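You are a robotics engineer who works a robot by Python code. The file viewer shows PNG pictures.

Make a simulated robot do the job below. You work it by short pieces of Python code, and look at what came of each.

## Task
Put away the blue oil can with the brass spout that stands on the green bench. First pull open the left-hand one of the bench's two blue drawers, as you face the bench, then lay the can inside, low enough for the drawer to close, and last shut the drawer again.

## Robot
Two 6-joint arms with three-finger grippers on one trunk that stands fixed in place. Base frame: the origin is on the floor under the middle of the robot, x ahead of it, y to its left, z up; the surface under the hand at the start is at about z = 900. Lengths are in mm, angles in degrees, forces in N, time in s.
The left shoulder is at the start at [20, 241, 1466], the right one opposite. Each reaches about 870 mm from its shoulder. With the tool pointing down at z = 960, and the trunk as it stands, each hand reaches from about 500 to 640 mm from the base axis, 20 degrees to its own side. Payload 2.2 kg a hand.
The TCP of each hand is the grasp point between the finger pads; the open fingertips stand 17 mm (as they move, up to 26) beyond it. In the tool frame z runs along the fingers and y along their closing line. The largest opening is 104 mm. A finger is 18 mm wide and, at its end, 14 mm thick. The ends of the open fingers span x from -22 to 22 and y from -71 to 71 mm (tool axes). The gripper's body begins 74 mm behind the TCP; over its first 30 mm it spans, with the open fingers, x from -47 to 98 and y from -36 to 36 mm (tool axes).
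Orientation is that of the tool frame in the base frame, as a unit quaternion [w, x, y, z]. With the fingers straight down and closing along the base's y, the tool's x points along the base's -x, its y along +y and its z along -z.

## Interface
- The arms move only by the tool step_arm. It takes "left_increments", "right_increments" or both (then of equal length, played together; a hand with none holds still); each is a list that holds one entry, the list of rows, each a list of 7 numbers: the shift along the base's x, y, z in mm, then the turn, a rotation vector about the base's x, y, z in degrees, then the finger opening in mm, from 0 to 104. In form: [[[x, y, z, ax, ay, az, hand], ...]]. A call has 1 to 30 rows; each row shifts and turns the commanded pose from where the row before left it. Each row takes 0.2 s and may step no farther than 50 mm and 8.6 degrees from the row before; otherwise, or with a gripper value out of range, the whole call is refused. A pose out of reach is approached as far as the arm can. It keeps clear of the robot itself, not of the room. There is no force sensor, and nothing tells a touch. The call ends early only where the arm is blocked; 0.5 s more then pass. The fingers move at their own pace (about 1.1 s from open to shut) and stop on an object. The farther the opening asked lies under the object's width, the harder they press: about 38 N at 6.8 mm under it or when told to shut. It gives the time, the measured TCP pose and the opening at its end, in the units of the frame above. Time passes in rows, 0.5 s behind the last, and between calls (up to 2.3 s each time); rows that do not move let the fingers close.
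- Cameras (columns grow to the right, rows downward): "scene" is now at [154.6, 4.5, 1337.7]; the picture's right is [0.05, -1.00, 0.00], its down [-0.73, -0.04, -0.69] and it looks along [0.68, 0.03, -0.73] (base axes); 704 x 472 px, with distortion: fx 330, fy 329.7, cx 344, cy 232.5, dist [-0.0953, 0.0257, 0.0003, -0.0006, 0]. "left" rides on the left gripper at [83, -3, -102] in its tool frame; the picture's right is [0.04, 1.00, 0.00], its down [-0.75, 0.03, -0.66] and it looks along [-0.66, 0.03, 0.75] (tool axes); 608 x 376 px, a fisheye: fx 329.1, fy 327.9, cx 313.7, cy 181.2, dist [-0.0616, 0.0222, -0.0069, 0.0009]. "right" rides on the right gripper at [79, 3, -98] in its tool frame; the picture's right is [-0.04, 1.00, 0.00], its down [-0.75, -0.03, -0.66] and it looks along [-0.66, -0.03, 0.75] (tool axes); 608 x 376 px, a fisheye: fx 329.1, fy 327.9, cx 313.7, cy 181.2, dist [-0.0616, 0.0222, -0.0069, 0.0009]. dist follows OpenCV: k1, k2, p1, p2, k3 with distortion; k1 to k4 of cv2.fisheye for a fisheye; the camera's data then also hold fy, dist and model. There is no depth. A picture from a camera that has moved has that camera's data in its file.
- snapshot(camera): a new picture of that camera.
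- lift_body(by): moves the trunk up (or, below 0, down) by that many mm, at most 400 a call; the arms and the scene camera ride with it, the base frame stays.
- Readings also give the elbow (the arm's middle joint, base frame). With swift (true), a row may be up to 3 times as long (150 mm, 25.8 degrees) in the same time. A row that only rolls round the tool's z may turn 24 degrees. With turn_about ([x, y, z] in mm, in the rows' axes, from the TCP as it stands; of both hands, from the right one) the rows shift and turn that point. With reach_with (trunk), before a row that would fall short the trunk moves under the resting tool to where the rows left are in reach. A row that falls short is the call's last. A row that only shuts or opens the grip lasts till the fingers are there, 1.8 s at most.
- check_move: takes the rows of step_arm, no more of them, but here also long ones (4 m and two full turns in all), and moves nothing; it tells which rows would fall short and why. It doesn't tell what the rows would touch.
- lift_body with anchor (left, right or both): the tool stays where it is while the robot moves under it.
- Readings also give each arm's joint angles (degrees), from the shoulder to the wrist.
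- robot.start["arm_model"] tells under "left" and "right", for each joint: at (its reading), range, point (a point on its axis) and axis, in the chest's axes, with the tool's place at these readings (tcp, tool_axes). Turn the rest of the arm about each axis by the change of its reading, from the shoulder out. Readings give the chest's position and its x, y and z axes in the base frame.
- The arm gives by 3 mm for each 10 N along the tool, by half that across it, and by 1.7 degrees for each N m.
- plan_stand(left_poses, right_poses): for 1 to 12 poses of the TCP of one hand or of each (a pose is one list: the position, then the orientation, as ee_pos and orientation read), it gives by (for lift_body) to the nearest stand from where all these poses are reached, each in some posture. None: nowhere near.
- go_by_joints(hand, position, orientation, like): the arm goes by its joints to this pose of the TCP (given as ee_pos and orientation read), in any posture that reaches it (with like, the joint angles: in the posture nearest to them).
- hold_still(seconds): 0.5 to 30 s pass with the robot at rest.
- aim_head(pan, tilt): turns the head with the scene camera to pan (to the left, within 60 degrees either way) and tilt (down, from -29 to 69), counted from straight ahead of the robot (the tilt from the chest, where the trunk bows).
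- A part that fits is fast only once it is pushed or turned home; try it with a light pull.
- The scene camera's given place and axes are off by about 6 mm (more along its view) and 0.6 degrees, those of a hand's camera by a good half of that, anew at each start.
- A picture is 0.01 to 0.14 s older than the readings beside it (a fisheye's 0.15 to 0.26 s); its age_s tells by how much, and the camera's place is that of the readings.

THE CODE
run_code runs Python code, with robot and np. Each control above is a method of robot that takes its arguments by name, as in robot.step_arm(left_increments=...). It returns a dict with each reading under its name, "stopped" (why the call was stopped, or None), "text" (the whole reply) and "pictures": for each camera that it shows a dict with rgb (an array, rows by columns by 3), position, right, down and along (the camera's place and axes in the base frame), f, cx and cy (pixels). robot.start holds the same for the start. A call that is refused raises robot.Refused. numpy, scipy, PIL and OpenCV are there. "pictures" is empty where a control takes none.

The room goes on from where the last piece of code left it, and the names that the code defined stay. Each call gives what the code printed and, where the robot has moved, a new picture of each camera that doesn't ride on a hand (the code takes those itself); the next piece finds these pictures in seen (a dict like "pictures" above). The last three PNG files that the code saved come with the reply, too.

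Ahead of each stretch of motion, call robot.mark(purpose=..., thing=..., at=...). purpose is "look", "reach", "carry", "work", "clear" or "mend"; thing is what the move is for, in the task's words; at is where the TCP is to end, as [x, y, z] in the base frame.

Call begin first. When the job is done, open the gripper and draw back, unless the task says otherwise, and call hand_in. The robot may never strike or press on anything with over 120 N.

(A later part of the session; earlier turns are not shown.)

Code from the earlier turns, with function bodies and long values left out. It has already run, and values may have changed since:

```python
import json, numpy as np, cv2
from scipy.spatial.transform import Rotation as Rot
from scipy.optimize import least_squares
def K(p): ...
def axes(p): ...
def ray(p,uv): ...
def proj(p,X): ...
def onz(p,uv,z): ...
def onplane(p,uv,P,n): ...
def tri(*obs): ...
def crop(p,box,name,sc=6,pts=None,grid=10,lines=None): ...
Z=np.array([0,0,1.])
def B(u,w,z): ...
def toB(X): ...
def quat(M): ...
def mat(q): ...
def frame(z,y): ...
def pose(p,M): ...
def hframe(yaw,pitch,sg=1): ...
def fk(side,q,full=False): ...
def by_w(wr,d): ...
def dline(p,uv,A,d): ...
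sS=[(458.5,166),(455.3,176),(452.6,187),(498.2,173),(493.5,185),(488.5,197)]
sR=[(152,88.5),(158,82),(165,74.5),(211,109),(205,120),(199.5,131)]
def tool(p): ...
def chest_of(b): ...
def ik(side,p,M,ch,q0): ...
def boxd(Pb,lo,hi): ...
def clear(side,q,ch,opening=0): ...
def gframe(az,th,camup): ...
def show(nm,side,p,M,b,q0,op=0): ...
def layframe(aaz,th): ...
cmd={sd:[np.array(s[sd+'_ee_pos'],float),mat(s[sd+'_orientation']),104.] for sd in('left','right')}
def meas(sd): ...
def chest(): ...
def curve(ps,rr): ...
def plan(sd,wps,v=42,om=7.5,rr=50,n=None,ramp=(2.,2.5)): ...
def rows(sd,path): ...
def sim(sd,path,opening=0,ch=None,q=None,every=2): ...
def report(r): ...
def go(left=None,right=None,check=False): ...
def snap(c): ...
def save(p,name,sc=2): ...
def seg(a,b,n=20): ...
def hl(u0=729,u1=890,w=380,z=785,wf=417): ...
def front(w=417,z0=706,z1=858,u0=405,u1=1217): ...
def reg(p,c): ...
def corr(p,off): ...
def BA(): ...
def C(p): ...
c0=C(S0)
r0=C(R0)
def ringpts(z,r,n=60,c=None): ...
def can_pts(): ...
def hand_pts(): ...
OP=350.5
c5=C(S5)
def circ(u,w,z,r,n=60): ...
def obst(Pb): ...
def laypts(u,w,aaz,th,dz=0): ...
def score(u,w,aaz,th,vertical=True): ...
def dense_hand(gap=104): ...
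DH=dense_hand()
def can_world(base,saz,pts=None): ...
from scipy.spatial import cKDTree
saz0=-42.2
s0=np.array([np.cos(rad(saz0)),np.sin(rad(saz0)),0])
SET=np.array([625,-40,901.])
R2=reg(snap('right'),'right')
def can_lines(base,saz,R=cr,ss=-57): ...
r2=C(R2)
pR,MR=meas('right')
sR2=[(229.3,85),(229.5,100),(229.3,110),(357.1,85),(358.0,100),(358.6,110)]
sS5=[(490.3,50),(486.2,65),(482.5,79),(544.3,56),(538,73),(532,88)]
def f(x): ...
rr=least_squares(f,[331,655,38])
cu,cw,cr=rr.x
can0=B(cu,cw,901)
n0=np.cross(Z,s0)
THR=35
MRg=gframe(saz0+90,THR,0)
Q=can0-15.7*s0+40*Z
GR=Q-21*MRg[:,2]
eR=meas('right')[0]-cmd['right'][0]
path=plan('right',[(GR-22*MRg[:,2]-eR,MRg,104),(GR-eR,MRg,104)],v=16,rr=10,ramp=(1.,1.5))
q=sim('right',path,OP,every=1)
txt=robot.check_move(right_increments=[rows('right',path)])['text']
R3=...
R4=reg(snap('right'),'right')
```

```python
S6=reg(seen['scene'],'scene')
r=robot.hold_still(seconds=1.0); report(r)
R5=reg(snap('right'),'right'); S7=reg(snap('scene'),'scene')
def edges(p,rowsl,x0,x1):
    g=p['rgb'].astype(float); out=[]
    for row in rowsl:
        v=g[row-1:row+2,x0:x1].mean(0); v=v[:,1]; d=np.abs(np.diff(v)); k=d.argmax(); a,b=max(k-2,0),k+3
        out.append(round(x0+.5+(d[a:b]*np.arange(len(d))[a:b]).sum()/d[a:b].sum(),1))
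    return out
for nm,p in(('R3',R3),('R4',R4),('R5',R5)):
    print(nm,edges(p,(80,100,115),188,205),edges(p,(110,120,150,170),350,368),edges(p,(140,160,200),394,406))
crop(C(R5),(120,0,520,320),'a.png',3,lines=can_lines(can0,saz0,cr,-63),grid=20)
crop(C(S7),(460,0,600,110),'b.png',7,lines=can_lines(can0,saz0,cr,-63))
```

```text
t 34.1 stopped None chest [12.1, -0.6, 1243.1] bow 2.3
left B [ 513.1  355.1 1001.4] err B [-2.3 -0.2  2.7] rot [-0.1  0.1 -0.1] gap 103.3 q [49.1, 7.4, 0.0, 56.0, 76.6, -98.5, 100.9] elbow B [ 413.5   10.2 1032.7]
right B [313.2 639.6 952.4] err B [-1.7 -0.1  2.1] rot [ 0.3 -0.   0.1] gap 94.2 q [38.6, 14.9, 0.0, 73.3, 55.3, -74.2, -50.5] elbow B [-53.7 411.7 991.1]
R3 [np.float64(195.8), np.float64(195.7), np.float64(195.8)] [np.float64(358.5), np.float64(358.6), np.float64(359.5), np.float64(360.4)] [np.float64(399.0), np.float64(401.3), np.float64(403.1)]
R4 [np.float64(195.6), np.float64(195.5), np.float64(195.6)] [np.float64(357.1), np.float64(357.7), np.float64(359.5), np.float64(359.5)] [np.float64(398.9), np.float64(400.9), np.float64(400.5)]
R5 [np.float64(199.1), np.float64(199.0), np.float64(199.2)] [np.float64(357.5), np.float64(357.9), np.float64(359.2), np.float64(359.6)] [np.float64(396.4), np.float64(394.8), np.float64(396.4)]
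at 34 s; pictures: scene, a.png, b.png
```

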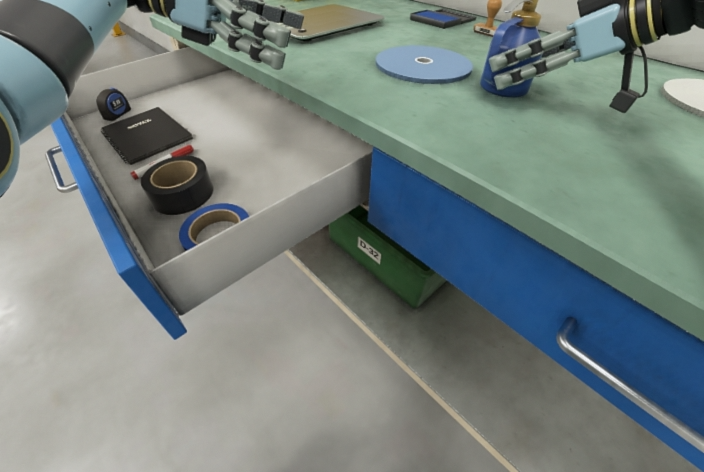

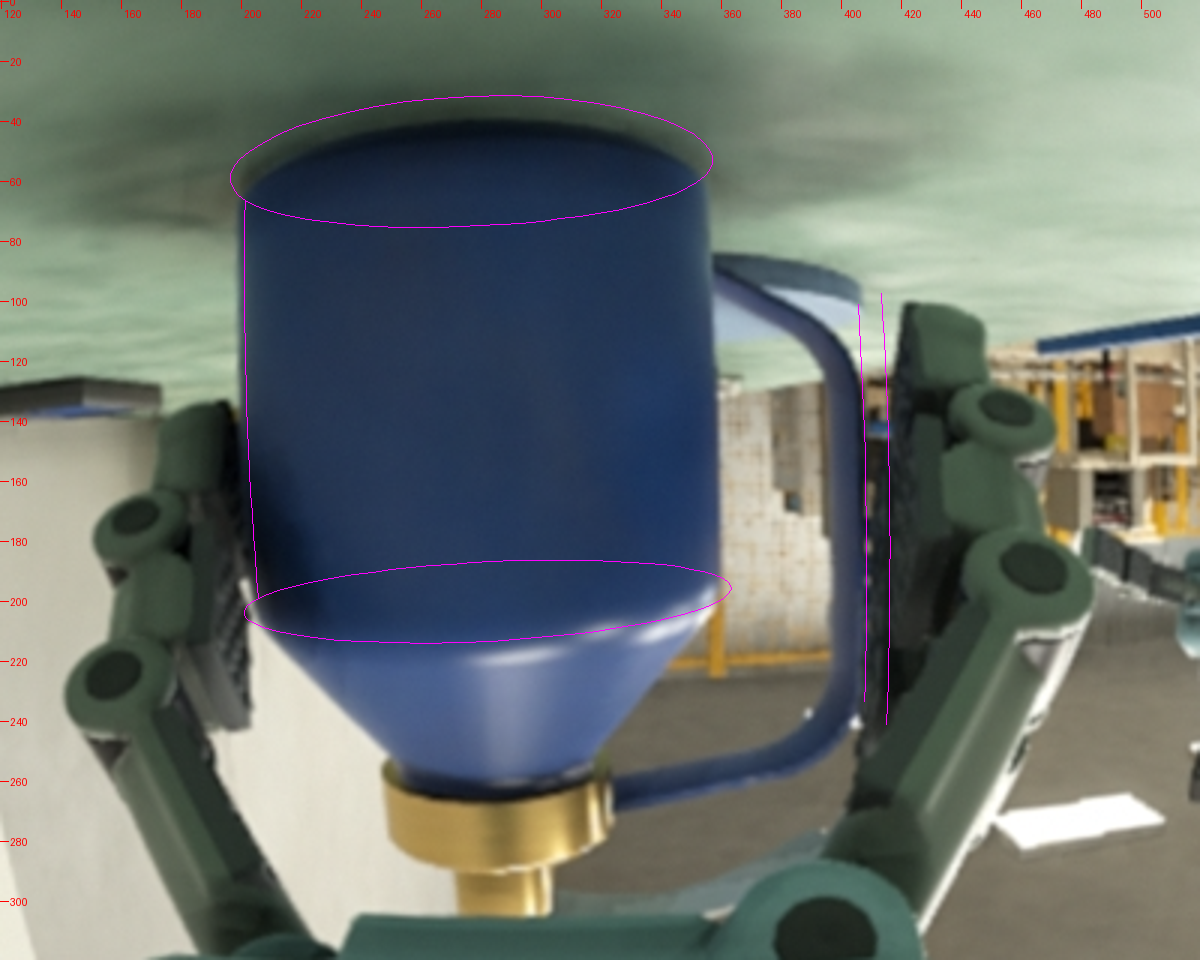

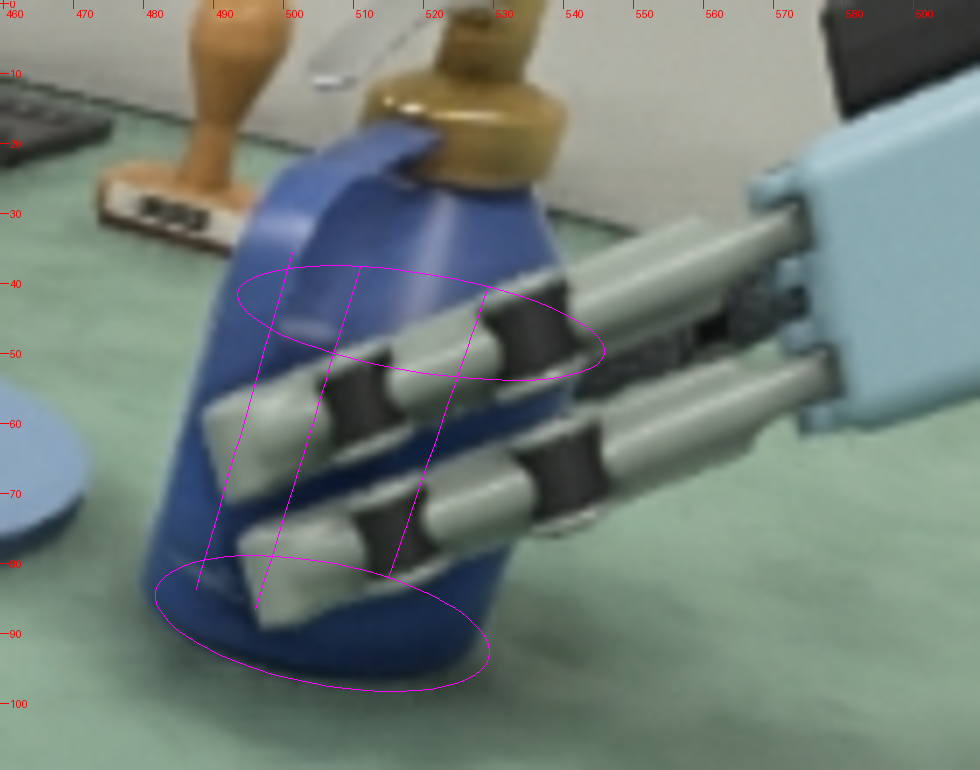

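```python
r=robot.hold_still(seconds=1.0); report(r)
R6=reg(snap('right'),'right'); S8=reg(snap('scene'),'scene')
for nm,p in(('R5',R5),('R6',R6)):
    print(nm,np.array(edges(p,(80,100,115),188,205)),np.array(edges(p,(110,120,150,170),350,368)),np.array(edges(p,(140,160,200),388,402)))
def shift(a,b,box):
    x0,y0,x1,y1=box; A=a['rgb'][y0:y1,x0:x1].astype(np.float32).mean(2); Bq=b['rgb'][y0:y1,x0:x1].astype(np.float32).mean(2)
    wm=np.eye(2,3,dtype=np.float32); _,wm=cv2.findTransformECC(A,Bq,wm,cv2.MOTION_TRANSLATION,(3,100,1e-6),None,1); return [round(float(v),2) for v in wm[:,2]]
print('cap S6->S7',shift(S6,S7,(502,2,544,30)),'S7->S8',shift(S7,S8,(502,2,544,30)))
print('cap R5->R6',shift(R5,R6,(240,240,335,300)))
```

```text
t 35.1 stopped None chest [12.1, -0.6, 1243.1] bow 2.3
left B [ 513.1  355.1 1001.5] err B [-2.3 -0.2  2.8] rot [-0.1  0.1 -0.1] gap 103.3 q [49.1, 7.4, 0.0, 56.0, 76.6, -98.5, 100.9] elbow B [ 413.5   10.2 1032.7]
right B [313.2 639.6 952.4] err B [-1.7 -0.1  2.1] rot [ 0.3 -0.   0.1] gap 94.2 q [38.6, 14.9, 0.0, 73.3, 55.2, -74.2, -50.5] elbow B [-53.7 411.7 991.1]
R5 [199.1 199.  199.2] [357.5 357.9 359.2 359.6] [392.5 393.2 396.4]
R6 [199.2 198.9 199.3] [357.5 358.2 359.3 359.6] [392.6 393.4 395.8]
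cap S6->S7 [-0.16, -0.09] S7->S8 [-0.07, -0.03]
cap R5->R6 [0.0, -0.01]
at 35 s; pictures: scene
```

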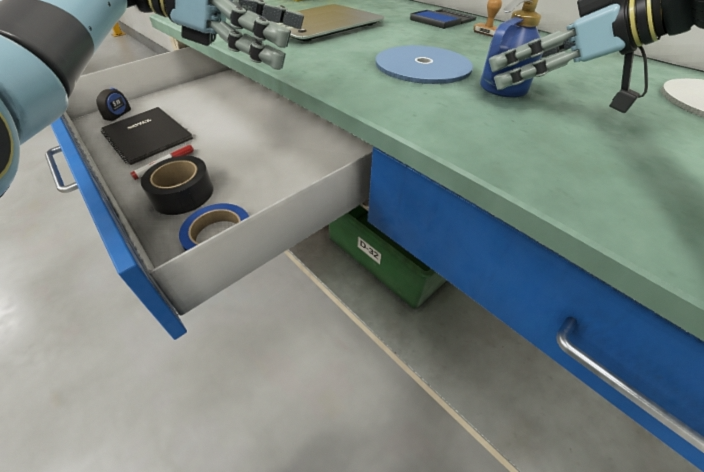

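```python
pc=cmd['right'][0].copy(); pm=meas('right')[0]
canNow=B(cu+3.5,cw,901); dyaw=46.
Ry=Rot.from_euler('z',dyaw,degrees=True).as_matrix()
MRs=Ry@MRg
pset=SET+Ry@(pc-canNow)
print(toB(pset),pset)
Rh=lambda f:Rot.from_euler('z',dyaw*f,degrees=True).as_matrix()@MRg
path=plan('right',[(pc+32*Z+(pset-pc)*.02,Rh(.02),80),(pset+32*Z-(pset-pc)*.02,Rh(.98),80),(pset,MRs,80)],v=26,om=6,rr=30,ramp=(2.5,3.))
q=sim('right',path,OP)
tree=cKDTree(meas('left')[0]+DH@meas('left')[1].T); print('to left hand',min(tree.query(p+DH@M.T)[0].min() for p,M,g in path),tree.query(can_world(SET,0))[0].min())
txt=robot.check_move(right_increments=[rows('right',path)])['text']; print(txt)
if 'every row' in txt:
    robot.mark(purpose='carry',thing='blue oil can',at=[float(v) for v in pset])
    r=go(right=path)
    R7=reg(snap('right'),'right'); L10=reg(snap('left'),'left')
    print('cap',shift(R6,R7,(240,240,335,300)))
    crop(C(R7),(120,0,520,320),'a.png',3,lines=can_lines(SET,0,cr,-63),grid=20)
    crop(C(L10),(120,0,520,320),'b.png',3,lines=can_lines(SET,0,cr,-63),grid=20)
```

```text
[390.5 473.6 950.3] [611.  -58.8 950.3]
right 0 [315.1 639.2 955.4] e=0.0 [ 38.6  14.6  73.9  54.7 -74.5 -50.1] bench 31 drawer 305 d=564 g=80
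right 2 [322.8 622.4 981. ] e=0.0 [ 40.   13.6  76.8  54.5 -78.8 -48.7] bench 35 drawer 307 d=555 g=80
right 4 [339.3 586.  982.3] e=0.0 [ 42.6  10.8  73.   57.6 -85.7 -57.2] bench 43 drawer 288 d=567 g=80
right 6 [358.8 543.3 982.3] e=0.0 [ 45.4   6.6  68.7  58.2 -92.5 -64.9] bench 52 drawer 262 d=580 g=80
right 8 [378.  500.9 982.2] e=0.0 [ 48.8   2.   62.7  57.4 -98.8 -72.6] bench 67 drawer 234 d=596 g=80
right 10 [389.7 475.4 967.3] e=0.0 [  50.5   -0.8   56.7   55.8 -100.8  -79.2] bench 76 drawer 206 d=610 g=80
right 12 [390.5 473.6 950.3] e=0.0 [ 50.2  -1.   54.3  55.3 -99.5 -81.8] bench 75 drawer 192 d=615 g=80
to left hand 131.99385778043683 107.25774781145103
every row is in reach
t 38.1 stopped None chest [12.2, -0.5, 1243.1] bow 2.3
left B [ 513.1  355.3 1001.4] err B [-2.3 -0.1  2.7] rot [-0.1  0.1 -0.1] gap 103.3 q [49.1, 7.4, 0.0, 55.9, 76.5, -98.5, 100.9] elbow B [ 413.5   10.2 1032.7]
right B [389.2 472.3 953.6] err B [-1.3 -1.2  3.3] rot [0.1 0.1 0.2] gap 93.2 q [50.2, -1.0, 0.0, 54.7, 55.5, -99.9, -81.4] elbow B [  50.   382.3 1034.2]
cap [1.18, -0.16]
at 38 s; pictures: scene, a.png, b.png
```

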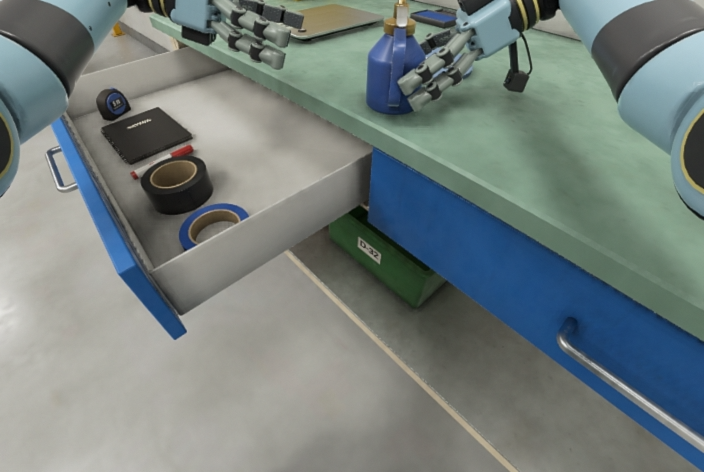

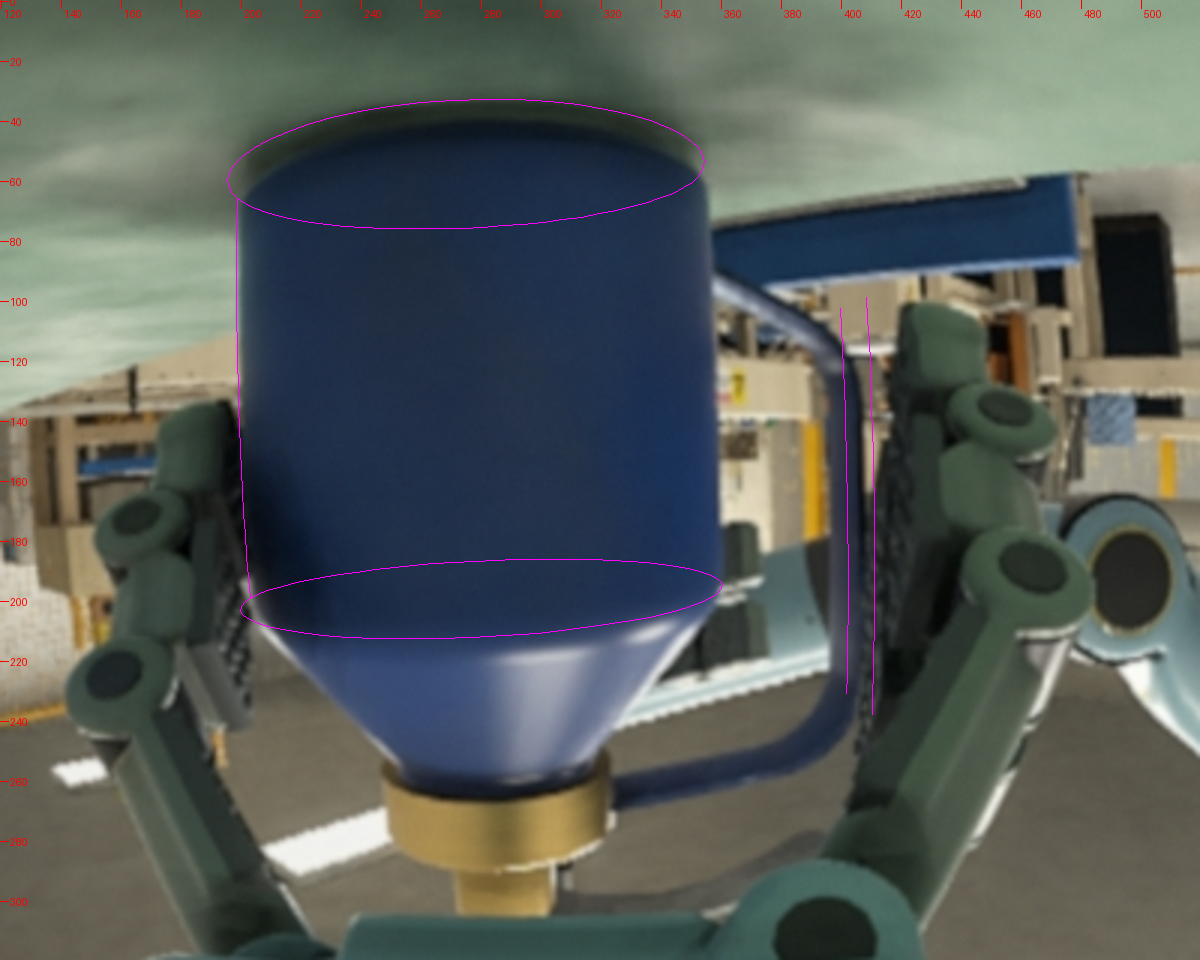

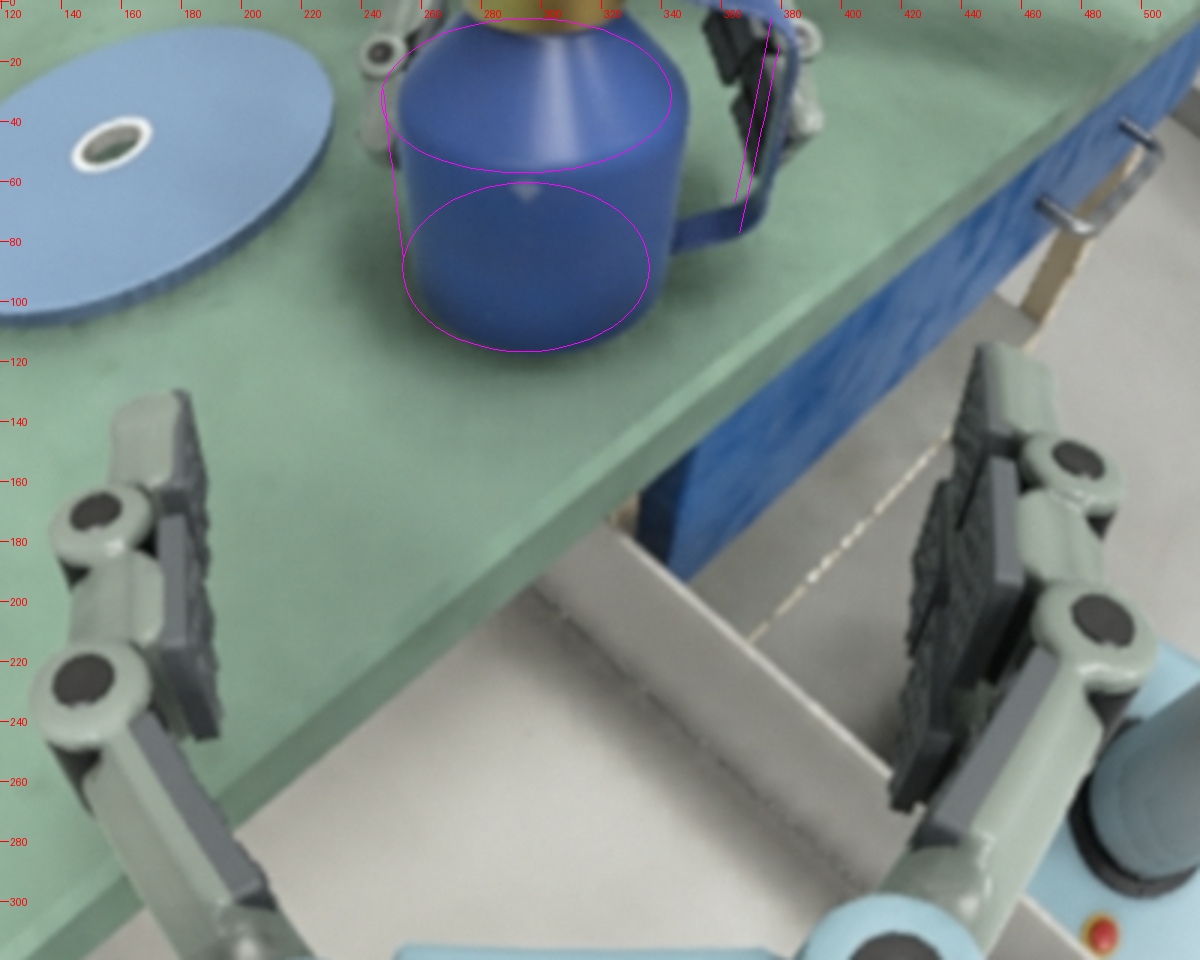

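```python
p0=cmd['right'][0]-1.5*Z
robot.mark(purpose='carry',thing='blue oil can',at=[float(v) for v in p0])
r=go(right=[[p0,MRs,80.],[p0,MRs,104.]])
THL=14; MLg=gframe(-90,THL,1)
QL=SET+[-3-13.,1,52]
preL=QL-60*MLg[:,2]
pathL=plan('left',[(preL,MLg,104)],v=25)
pathR=plan('right',[(p0-165*MRs[:,2],MRs,104)],v=35,ramp=(3.,2.))
n=max(len(pathL),len(pathR))
pathL=plan('left',[(preL,MLg,104)],n=n); pathR=plan('right',[(p0-165*MRs[:,2],MRs,104)],ramp=(3.,2.),n=n)
sim('left',pathL,OP,every=3);sim('right',pathR,OP,every=3)
txt=robot.check_move(left_increments=[rows('left',pathL)],right_increments=[rows('right',pathR)])['text']; print(txt)
if 'every row' in txt and r['right_finger_gap']>102:
    robot.mark(purpose='reach',thing='blue oil can',at=[float(v) for v in QL])
    r=go(pathL,pathR)
    L11=reg(snap('left'),'left'); R8=reg(snap('right'),'right')
    crop(C(L11),(120,0,520,320),'a.png',3,lines=can_lines(SET,0,cr,-63),grid=20)
```

```text
t 38.8 stopped None chest [12.4, -0.5, 1243.1] bow 2.3
left B [ 512.9  354.9 1000.8] err B [-2.5 -0.4  2.1] rot [-0.   0.1 -0.3] gap 103.3 q [49.0, 7.4, 0.0, 56.1, 76.6, -98.5, 100.9] elbow B [ 411.     9.3 1030.1]
right B [388.9 473.1 949.5] err B [-1.6 -0.5  0.7] rot [0.1 0.1 0.2] gap 103.8 q [50.0, -0.8, 0.0, 54.5, 55.6, -99.8, -81.7] elbow B [  47.9  381.3 1031.2]
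left 0 [512.3 358.  997.4] e=0.0 [ 49.    7.2  55.4  76.5 -98.  100.3] bench 152 drawer 117 d=613 g=104
left 3 [478.3 387.5 982.5] e=0.0 [ 47.1   2.8  54.8  75.6 -94.3  98.8] bench 117 drawer 103 d=614 g=104
left 6 [446.7 414.9 968.6] e=0.0 [ 46.   -1.3  52.6  74.9 -90.8  96.3] bench 85 drawer 93 d=619 g=104
left 7 [444.2 417.  967.5] e=0.0 [ 46.   -1.6  52.3  74.8 -90.5  96.1] bench 82 drawer 92 d=619 g=104
right 0 [387.8 476.6 951.7] e=0.0 [ 50.2  -0.6  54.5  55.7 -99.9 -81.7] bench 74 drawer 196 d=615 g=104
right 3 [350.  519.8 991.8] e=0.0 [  53.     5.4   56.3   61.  -105.3  -79.6] bench 88 drawer 265 d=611 g=104
right 6 [ 305.5  570.6 1039.1] e=0.0 [  58.3   12.4   53.7   66.3 -110.6  -79.3] bench 118 drawer 347 d=616 g=104
right 7 [ 301.4  575.3 1043.5] e=0.0 [  58.9   13.    53.2   66.7 -111.   -79.4] bench 122 drawer 354 d=618 g=104
every row is in reach
t 40.8 stopped None chest [12.3, -0.7, 1243.1] bow 2.3
left B [441.7 416.7 970.1] err B [-2.5 -0.3  2.6] rot [-0.   0.1 -0.3] gap 103.3 q [46.0, -1.8, 0.0, 53.1, 74.7, -90.8, 96.8] elbow B [ 369.8   40.9 1012.5]
right B [ 299.2  574.9 1045.8] err B [-2.2 -0.4  2.3] rot [0.1 0.1 0.2] gap 103.8 q [59.2, 13.2, 0.0, 53.1, 67.0, -111.5, -79.3] elbow B [   4.5  457.9 1085.1]
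at 41 s; pictures: scene, a.png
```

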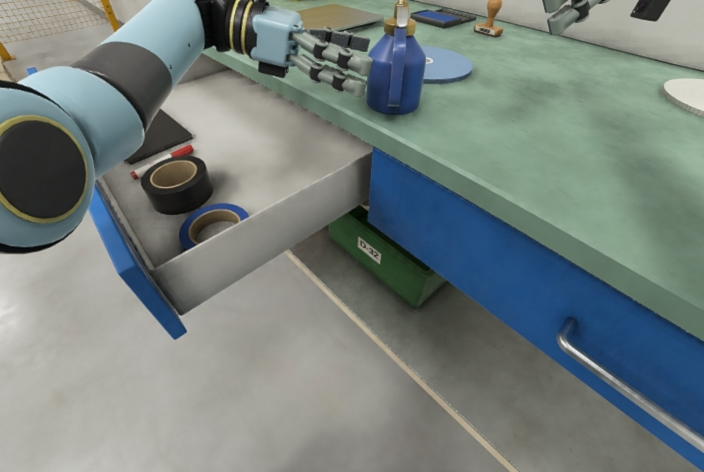

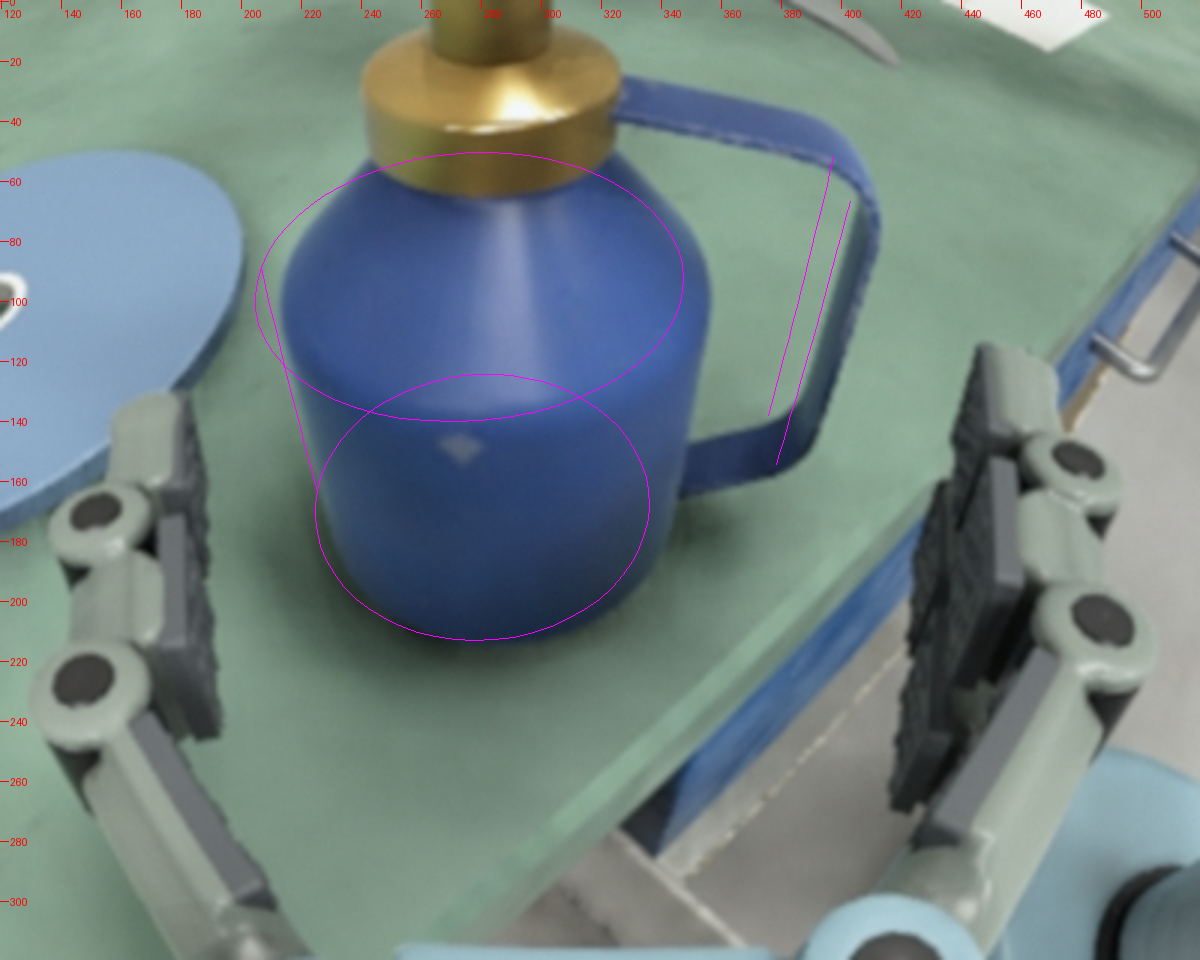

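```python
S9=reg(seen['scene'],'scene'); l=C(L11); c9=C(S9); pL,MLm=meas('left')
def vedge(p,row,x0,x1,ch=1):
    v=p['rgb'].astype(float)[row-1:row+2,x0:x1].mean(0); v=v[:,1]-.7*v[:,2]; d=np.abs(np.diff(v)); k=d.argmax(); a,b=max(k-2,0),k+3
    return (float(x0+.5+(d[a:b]*np.arange(len(d))[a:b]).sum()/d[a:b].sum()),row)
sL=[vedge(L11,r_,x-7,x+7) for r_,x in((120,216),(140,222),(165,229),(112,355),(125,353),(140,350))]
st_=[vedge(L11,r_,x-4,x+8) for r_,x in((90,411),(105,406),(120,401),(135,396))]
sS9=[vedge(S9,r_,x-6,x+6) for r_,x in((65,368),(80,367),(95,366),(65,425),(80,423),(95,421))]
print(np.array(sL).T,np.array(st_).T,np.array(sS9).T)
def f(x):
    A=np.array([x[0],x[1],900]); return [(abs(dline(l,uv,A,Z))-38.4) for uv in sL]
rl=least_squares(f,[620,-40]); print('left only',rl.x,rl.fun)
def f(x):
    A=np.array([x[0],x[1],900]); return [(abs(dline(c9,uv,A,Z))-38.4) for uv in sS9]
rs=least_squares(f,[620,-40]); print('scene only',rs.x,rs.fun)
for nm,uv,x in(('single tip',(182,130.5),9),('single distal base',(181,163),9),('single mid base',(181.5,215),9),('pair tip',(446,115),22),('pair distal base',(448,149),22),('pair mid base',(451,195),22)):
    print(nm,(onplane(l,uv,pL+x*MLm[:,0],MLm[:,0])-pL)@MLm)
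crop(c9,(340,0,450,125),'a.png',8,lines=can_lines(np.r_[rl.x,901],0,cr,-63))
crop(l,(120,0,520,320),'b.png',3,lines=can_lines(np.r_[rl.x,901],0,cr,-63),grid=20)
```

```text
[[216.4 221.6 228.6 354.7 352.5 349.6]
 [120.  140.  165.  112.  125.  140. ]] [[409.8 405.3 400.4 395.6]
 [ 90.  105.  120.  135. ]] [[371.1 366.8 366.5 424.3 421.  419.9]
 [ 65.   80.   95.   65.   80.   95. ]]
left only [619.9 -38.5] [ 0.2  0.1 -0.3 -0.   0.  -0. ]
scene only [635.2 -39.6] [-3.3  1.8  1.3  0.3 -1.1  0.6]
single tip [  9.  -58.3  17.4]
single distal base [  9.  -50.6  -6.8]
single mid base [  9.  -41.7 -34.5]
pair tip [22.  60.4 16.8]
pair distal base [ 22.   51.5 -10.2]
pair mid base [ 22.   43.9 -35.3]
at 41 s; pictures: a.png, b.png
```

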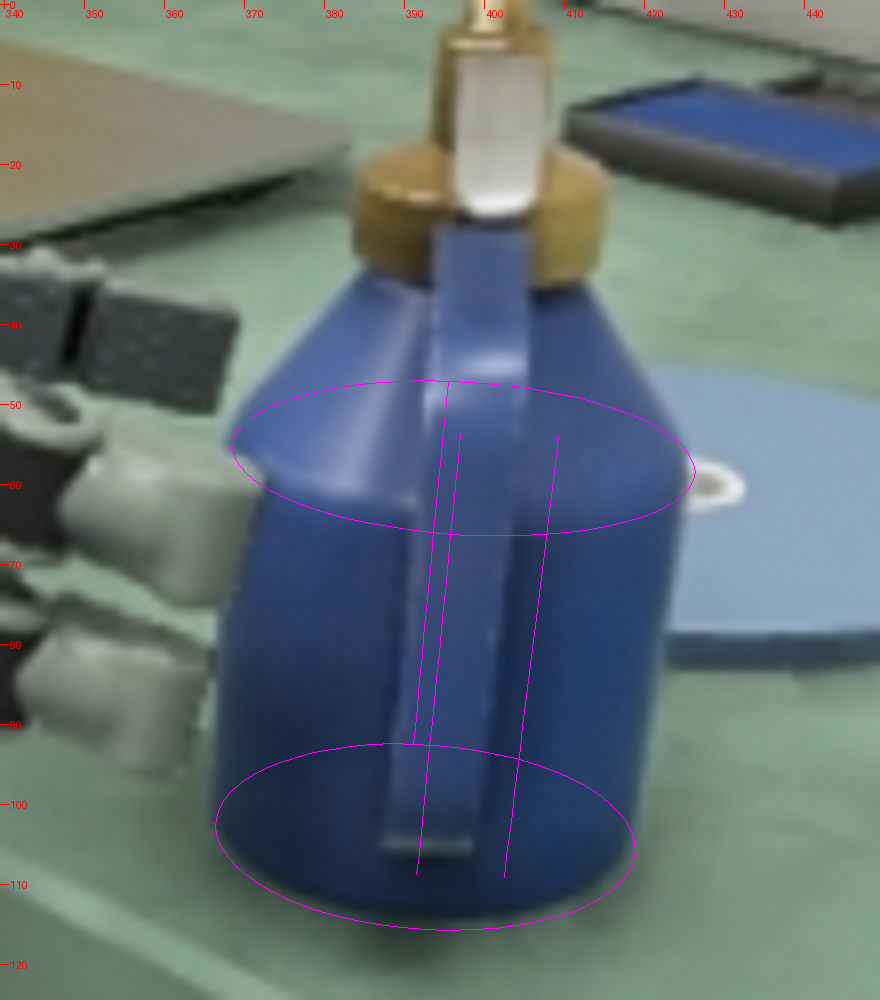

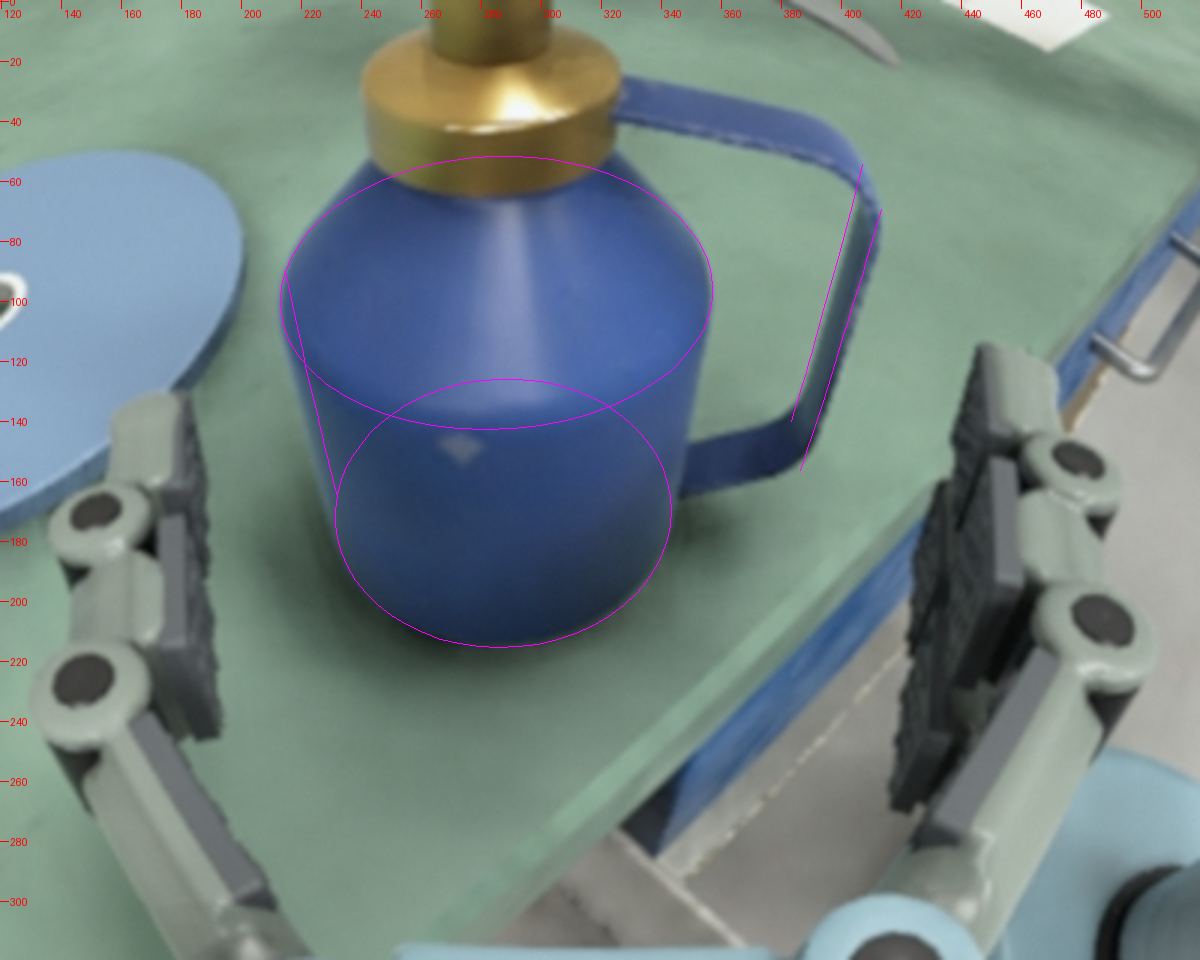

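```python
can1=np.r_[rl.x,901.]; saz1=-4.3
MLg=gframe(-93,THL,1)
QL=can1+12.1*MLg[:,1]+52*Z; GL=QL-7*MLg[:,2]
eL=meas('left')[0]-cmd['left'][0]
print(GL,(GL+DH@MLg.T)[:,2].min(),meas('left')[0])
path=plan('left',[(GL-28*MLg[:,2]-eL,MLg,104),(GL-eL,MLg,104)],v=15,rr=10,ramp=(1.,1.5))
q=sim('left',path,OP,every=1)
txt=robot.check_move(left_increments=[rows('left',path)])['text']; print(txt)
if 'every row' in txt:
    robot.mark(purpose='reach',thing='blue oil can',at=[float(v) for v in GL])
    r=go(left=path)
    L12=reg(snap('left'),'left')
    crop(C(L12),(120,0,520,320),'a.png',3,lines=can_lines(can1,saz1,cr,-63),grid=20)
    crop(C(reg(seen['scene'],'scene')),(320,0,450,125),'b.png',7,lines=can_lines(can1,saz1,cr,-63))
```

```text
[608.2 -31.1 954.7] 926.9917744086013 [607.   17.7 970.1]
left 0 [440.3 422.1 965. ] e=0.0 [ 47.1  -2.2  49.9  74.5 -90.6  94.7] bench 76 drawer 89 d=624 g=104
left 1 [432.2 432.  960.1] e=0.0 [ 49.3  -3.4  44.8  73.7 -90.7  91.8] bench 65 drawer 84 d=634 g=104
left 2 [422.9 441.3 956.3] e=0.0 [ 50.1  -4.6  42.6  72.9 -89.8  90.5] bench 56 drawer 81 d=637 g=104
left 3 [413.8 449.5 953.2] e=0.0 [ 50.2  -5.7  41.6  72.2 -88.7  90. ] bench 49 drawer 78 d=639 g=104
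left 4 [410.6 452.4 952.1] e=0.0 [ 50.3  -6.1  41.2  71.9 -88.3  89.8] bench 47 drawer 76 d=639 g=104
every row is in reach
t 42.3 stopped None chest [12.4, -0.6, 1243.1] bow 2.3
left B [410.1 451.9 954.1] err B [-0.5 -0.5  2. ] rot [-0.2 -0.4 -0.1] gap 103.3 q [50.4, -6.3, 0.0, 41.5, 72.0, -88.3, 89.8] elbow B [ 360.6   72.8 1039. ]
right B [ 299.2  574.4 1045.8] err B [-2.3 -0.9  2.3] rot [0.1 0.1 0.2] gap 103.8 q [59.0, 13.2, 0.0, 53.4, 67.1, -111.5, -79.1] elbow B [   3.9  458.4 1085.3]
at 42 s; pictures: scene, a.png, b.png
```

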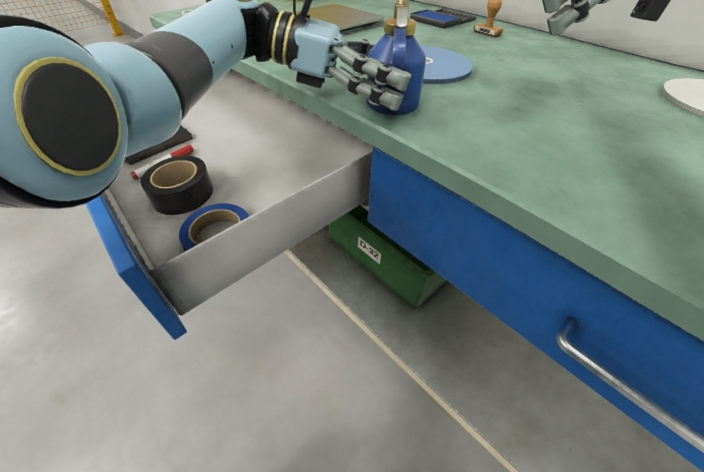

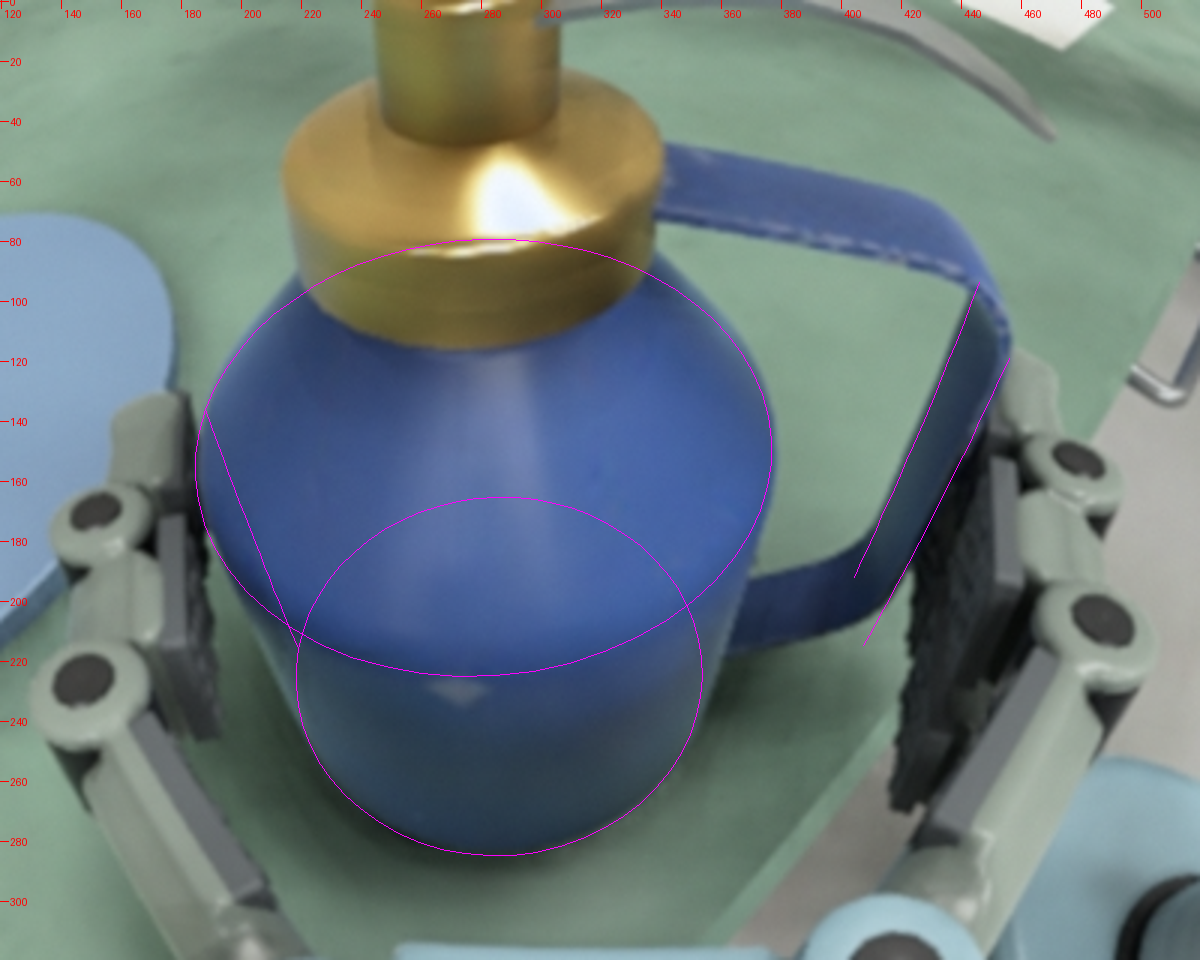

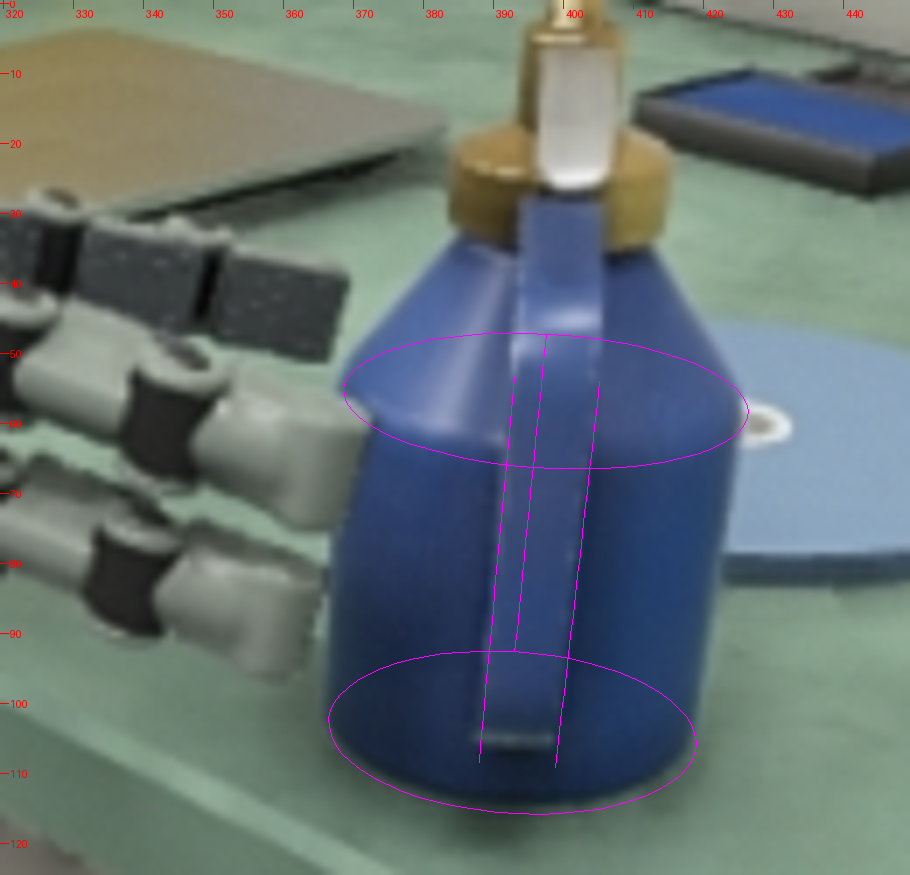

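```python
robot.mark(purpose='reach',thing='blue oil can',at=[float(v) for v in GL])
pL_=cmd['left'][0]
r=go(left=[[pL_,MLg,80.],[pL_,MLg,80.],[pL_,MLg,80.]])
L13=reg(snap('left'),'left'); S10=reg(snap('scene'),'scene')
crop(C(L13),(120,0,520,320),'a.png',3,lines=can_lines(can1,saz1,cr,-63),grid=20)
crop(C(S10),(320,0,450,125),'b.png',7,lines=can_lines(can1,saz1,cr,-63))
```

```text
t 43.2 stopped None chest [12.4, -0.7, 1243.1] bow 2.3
left B [409.3 451.9 953.2] err B [-1.2 -0.5  1.1] rot [-0.  -0.6 -0.1] gap 96.9 q [50.2, -6.3, 0.0, 41.8, 71.8, -88.3, 89.7] elbow B [ 358.2   70.9 1035. ]
right B [ 299.2  574.4 1045.8] err B [-2.3 -0.9  2.3] rot [0.1 0.1 0.2] gap 103.8 q [59.0, 13.2, 0.0, 53.4, 67.1, -111.5, -79.1] elbow B [   5.   458.3 1086.3]
at 43 s; pictures: scene, a.png, b.png
```

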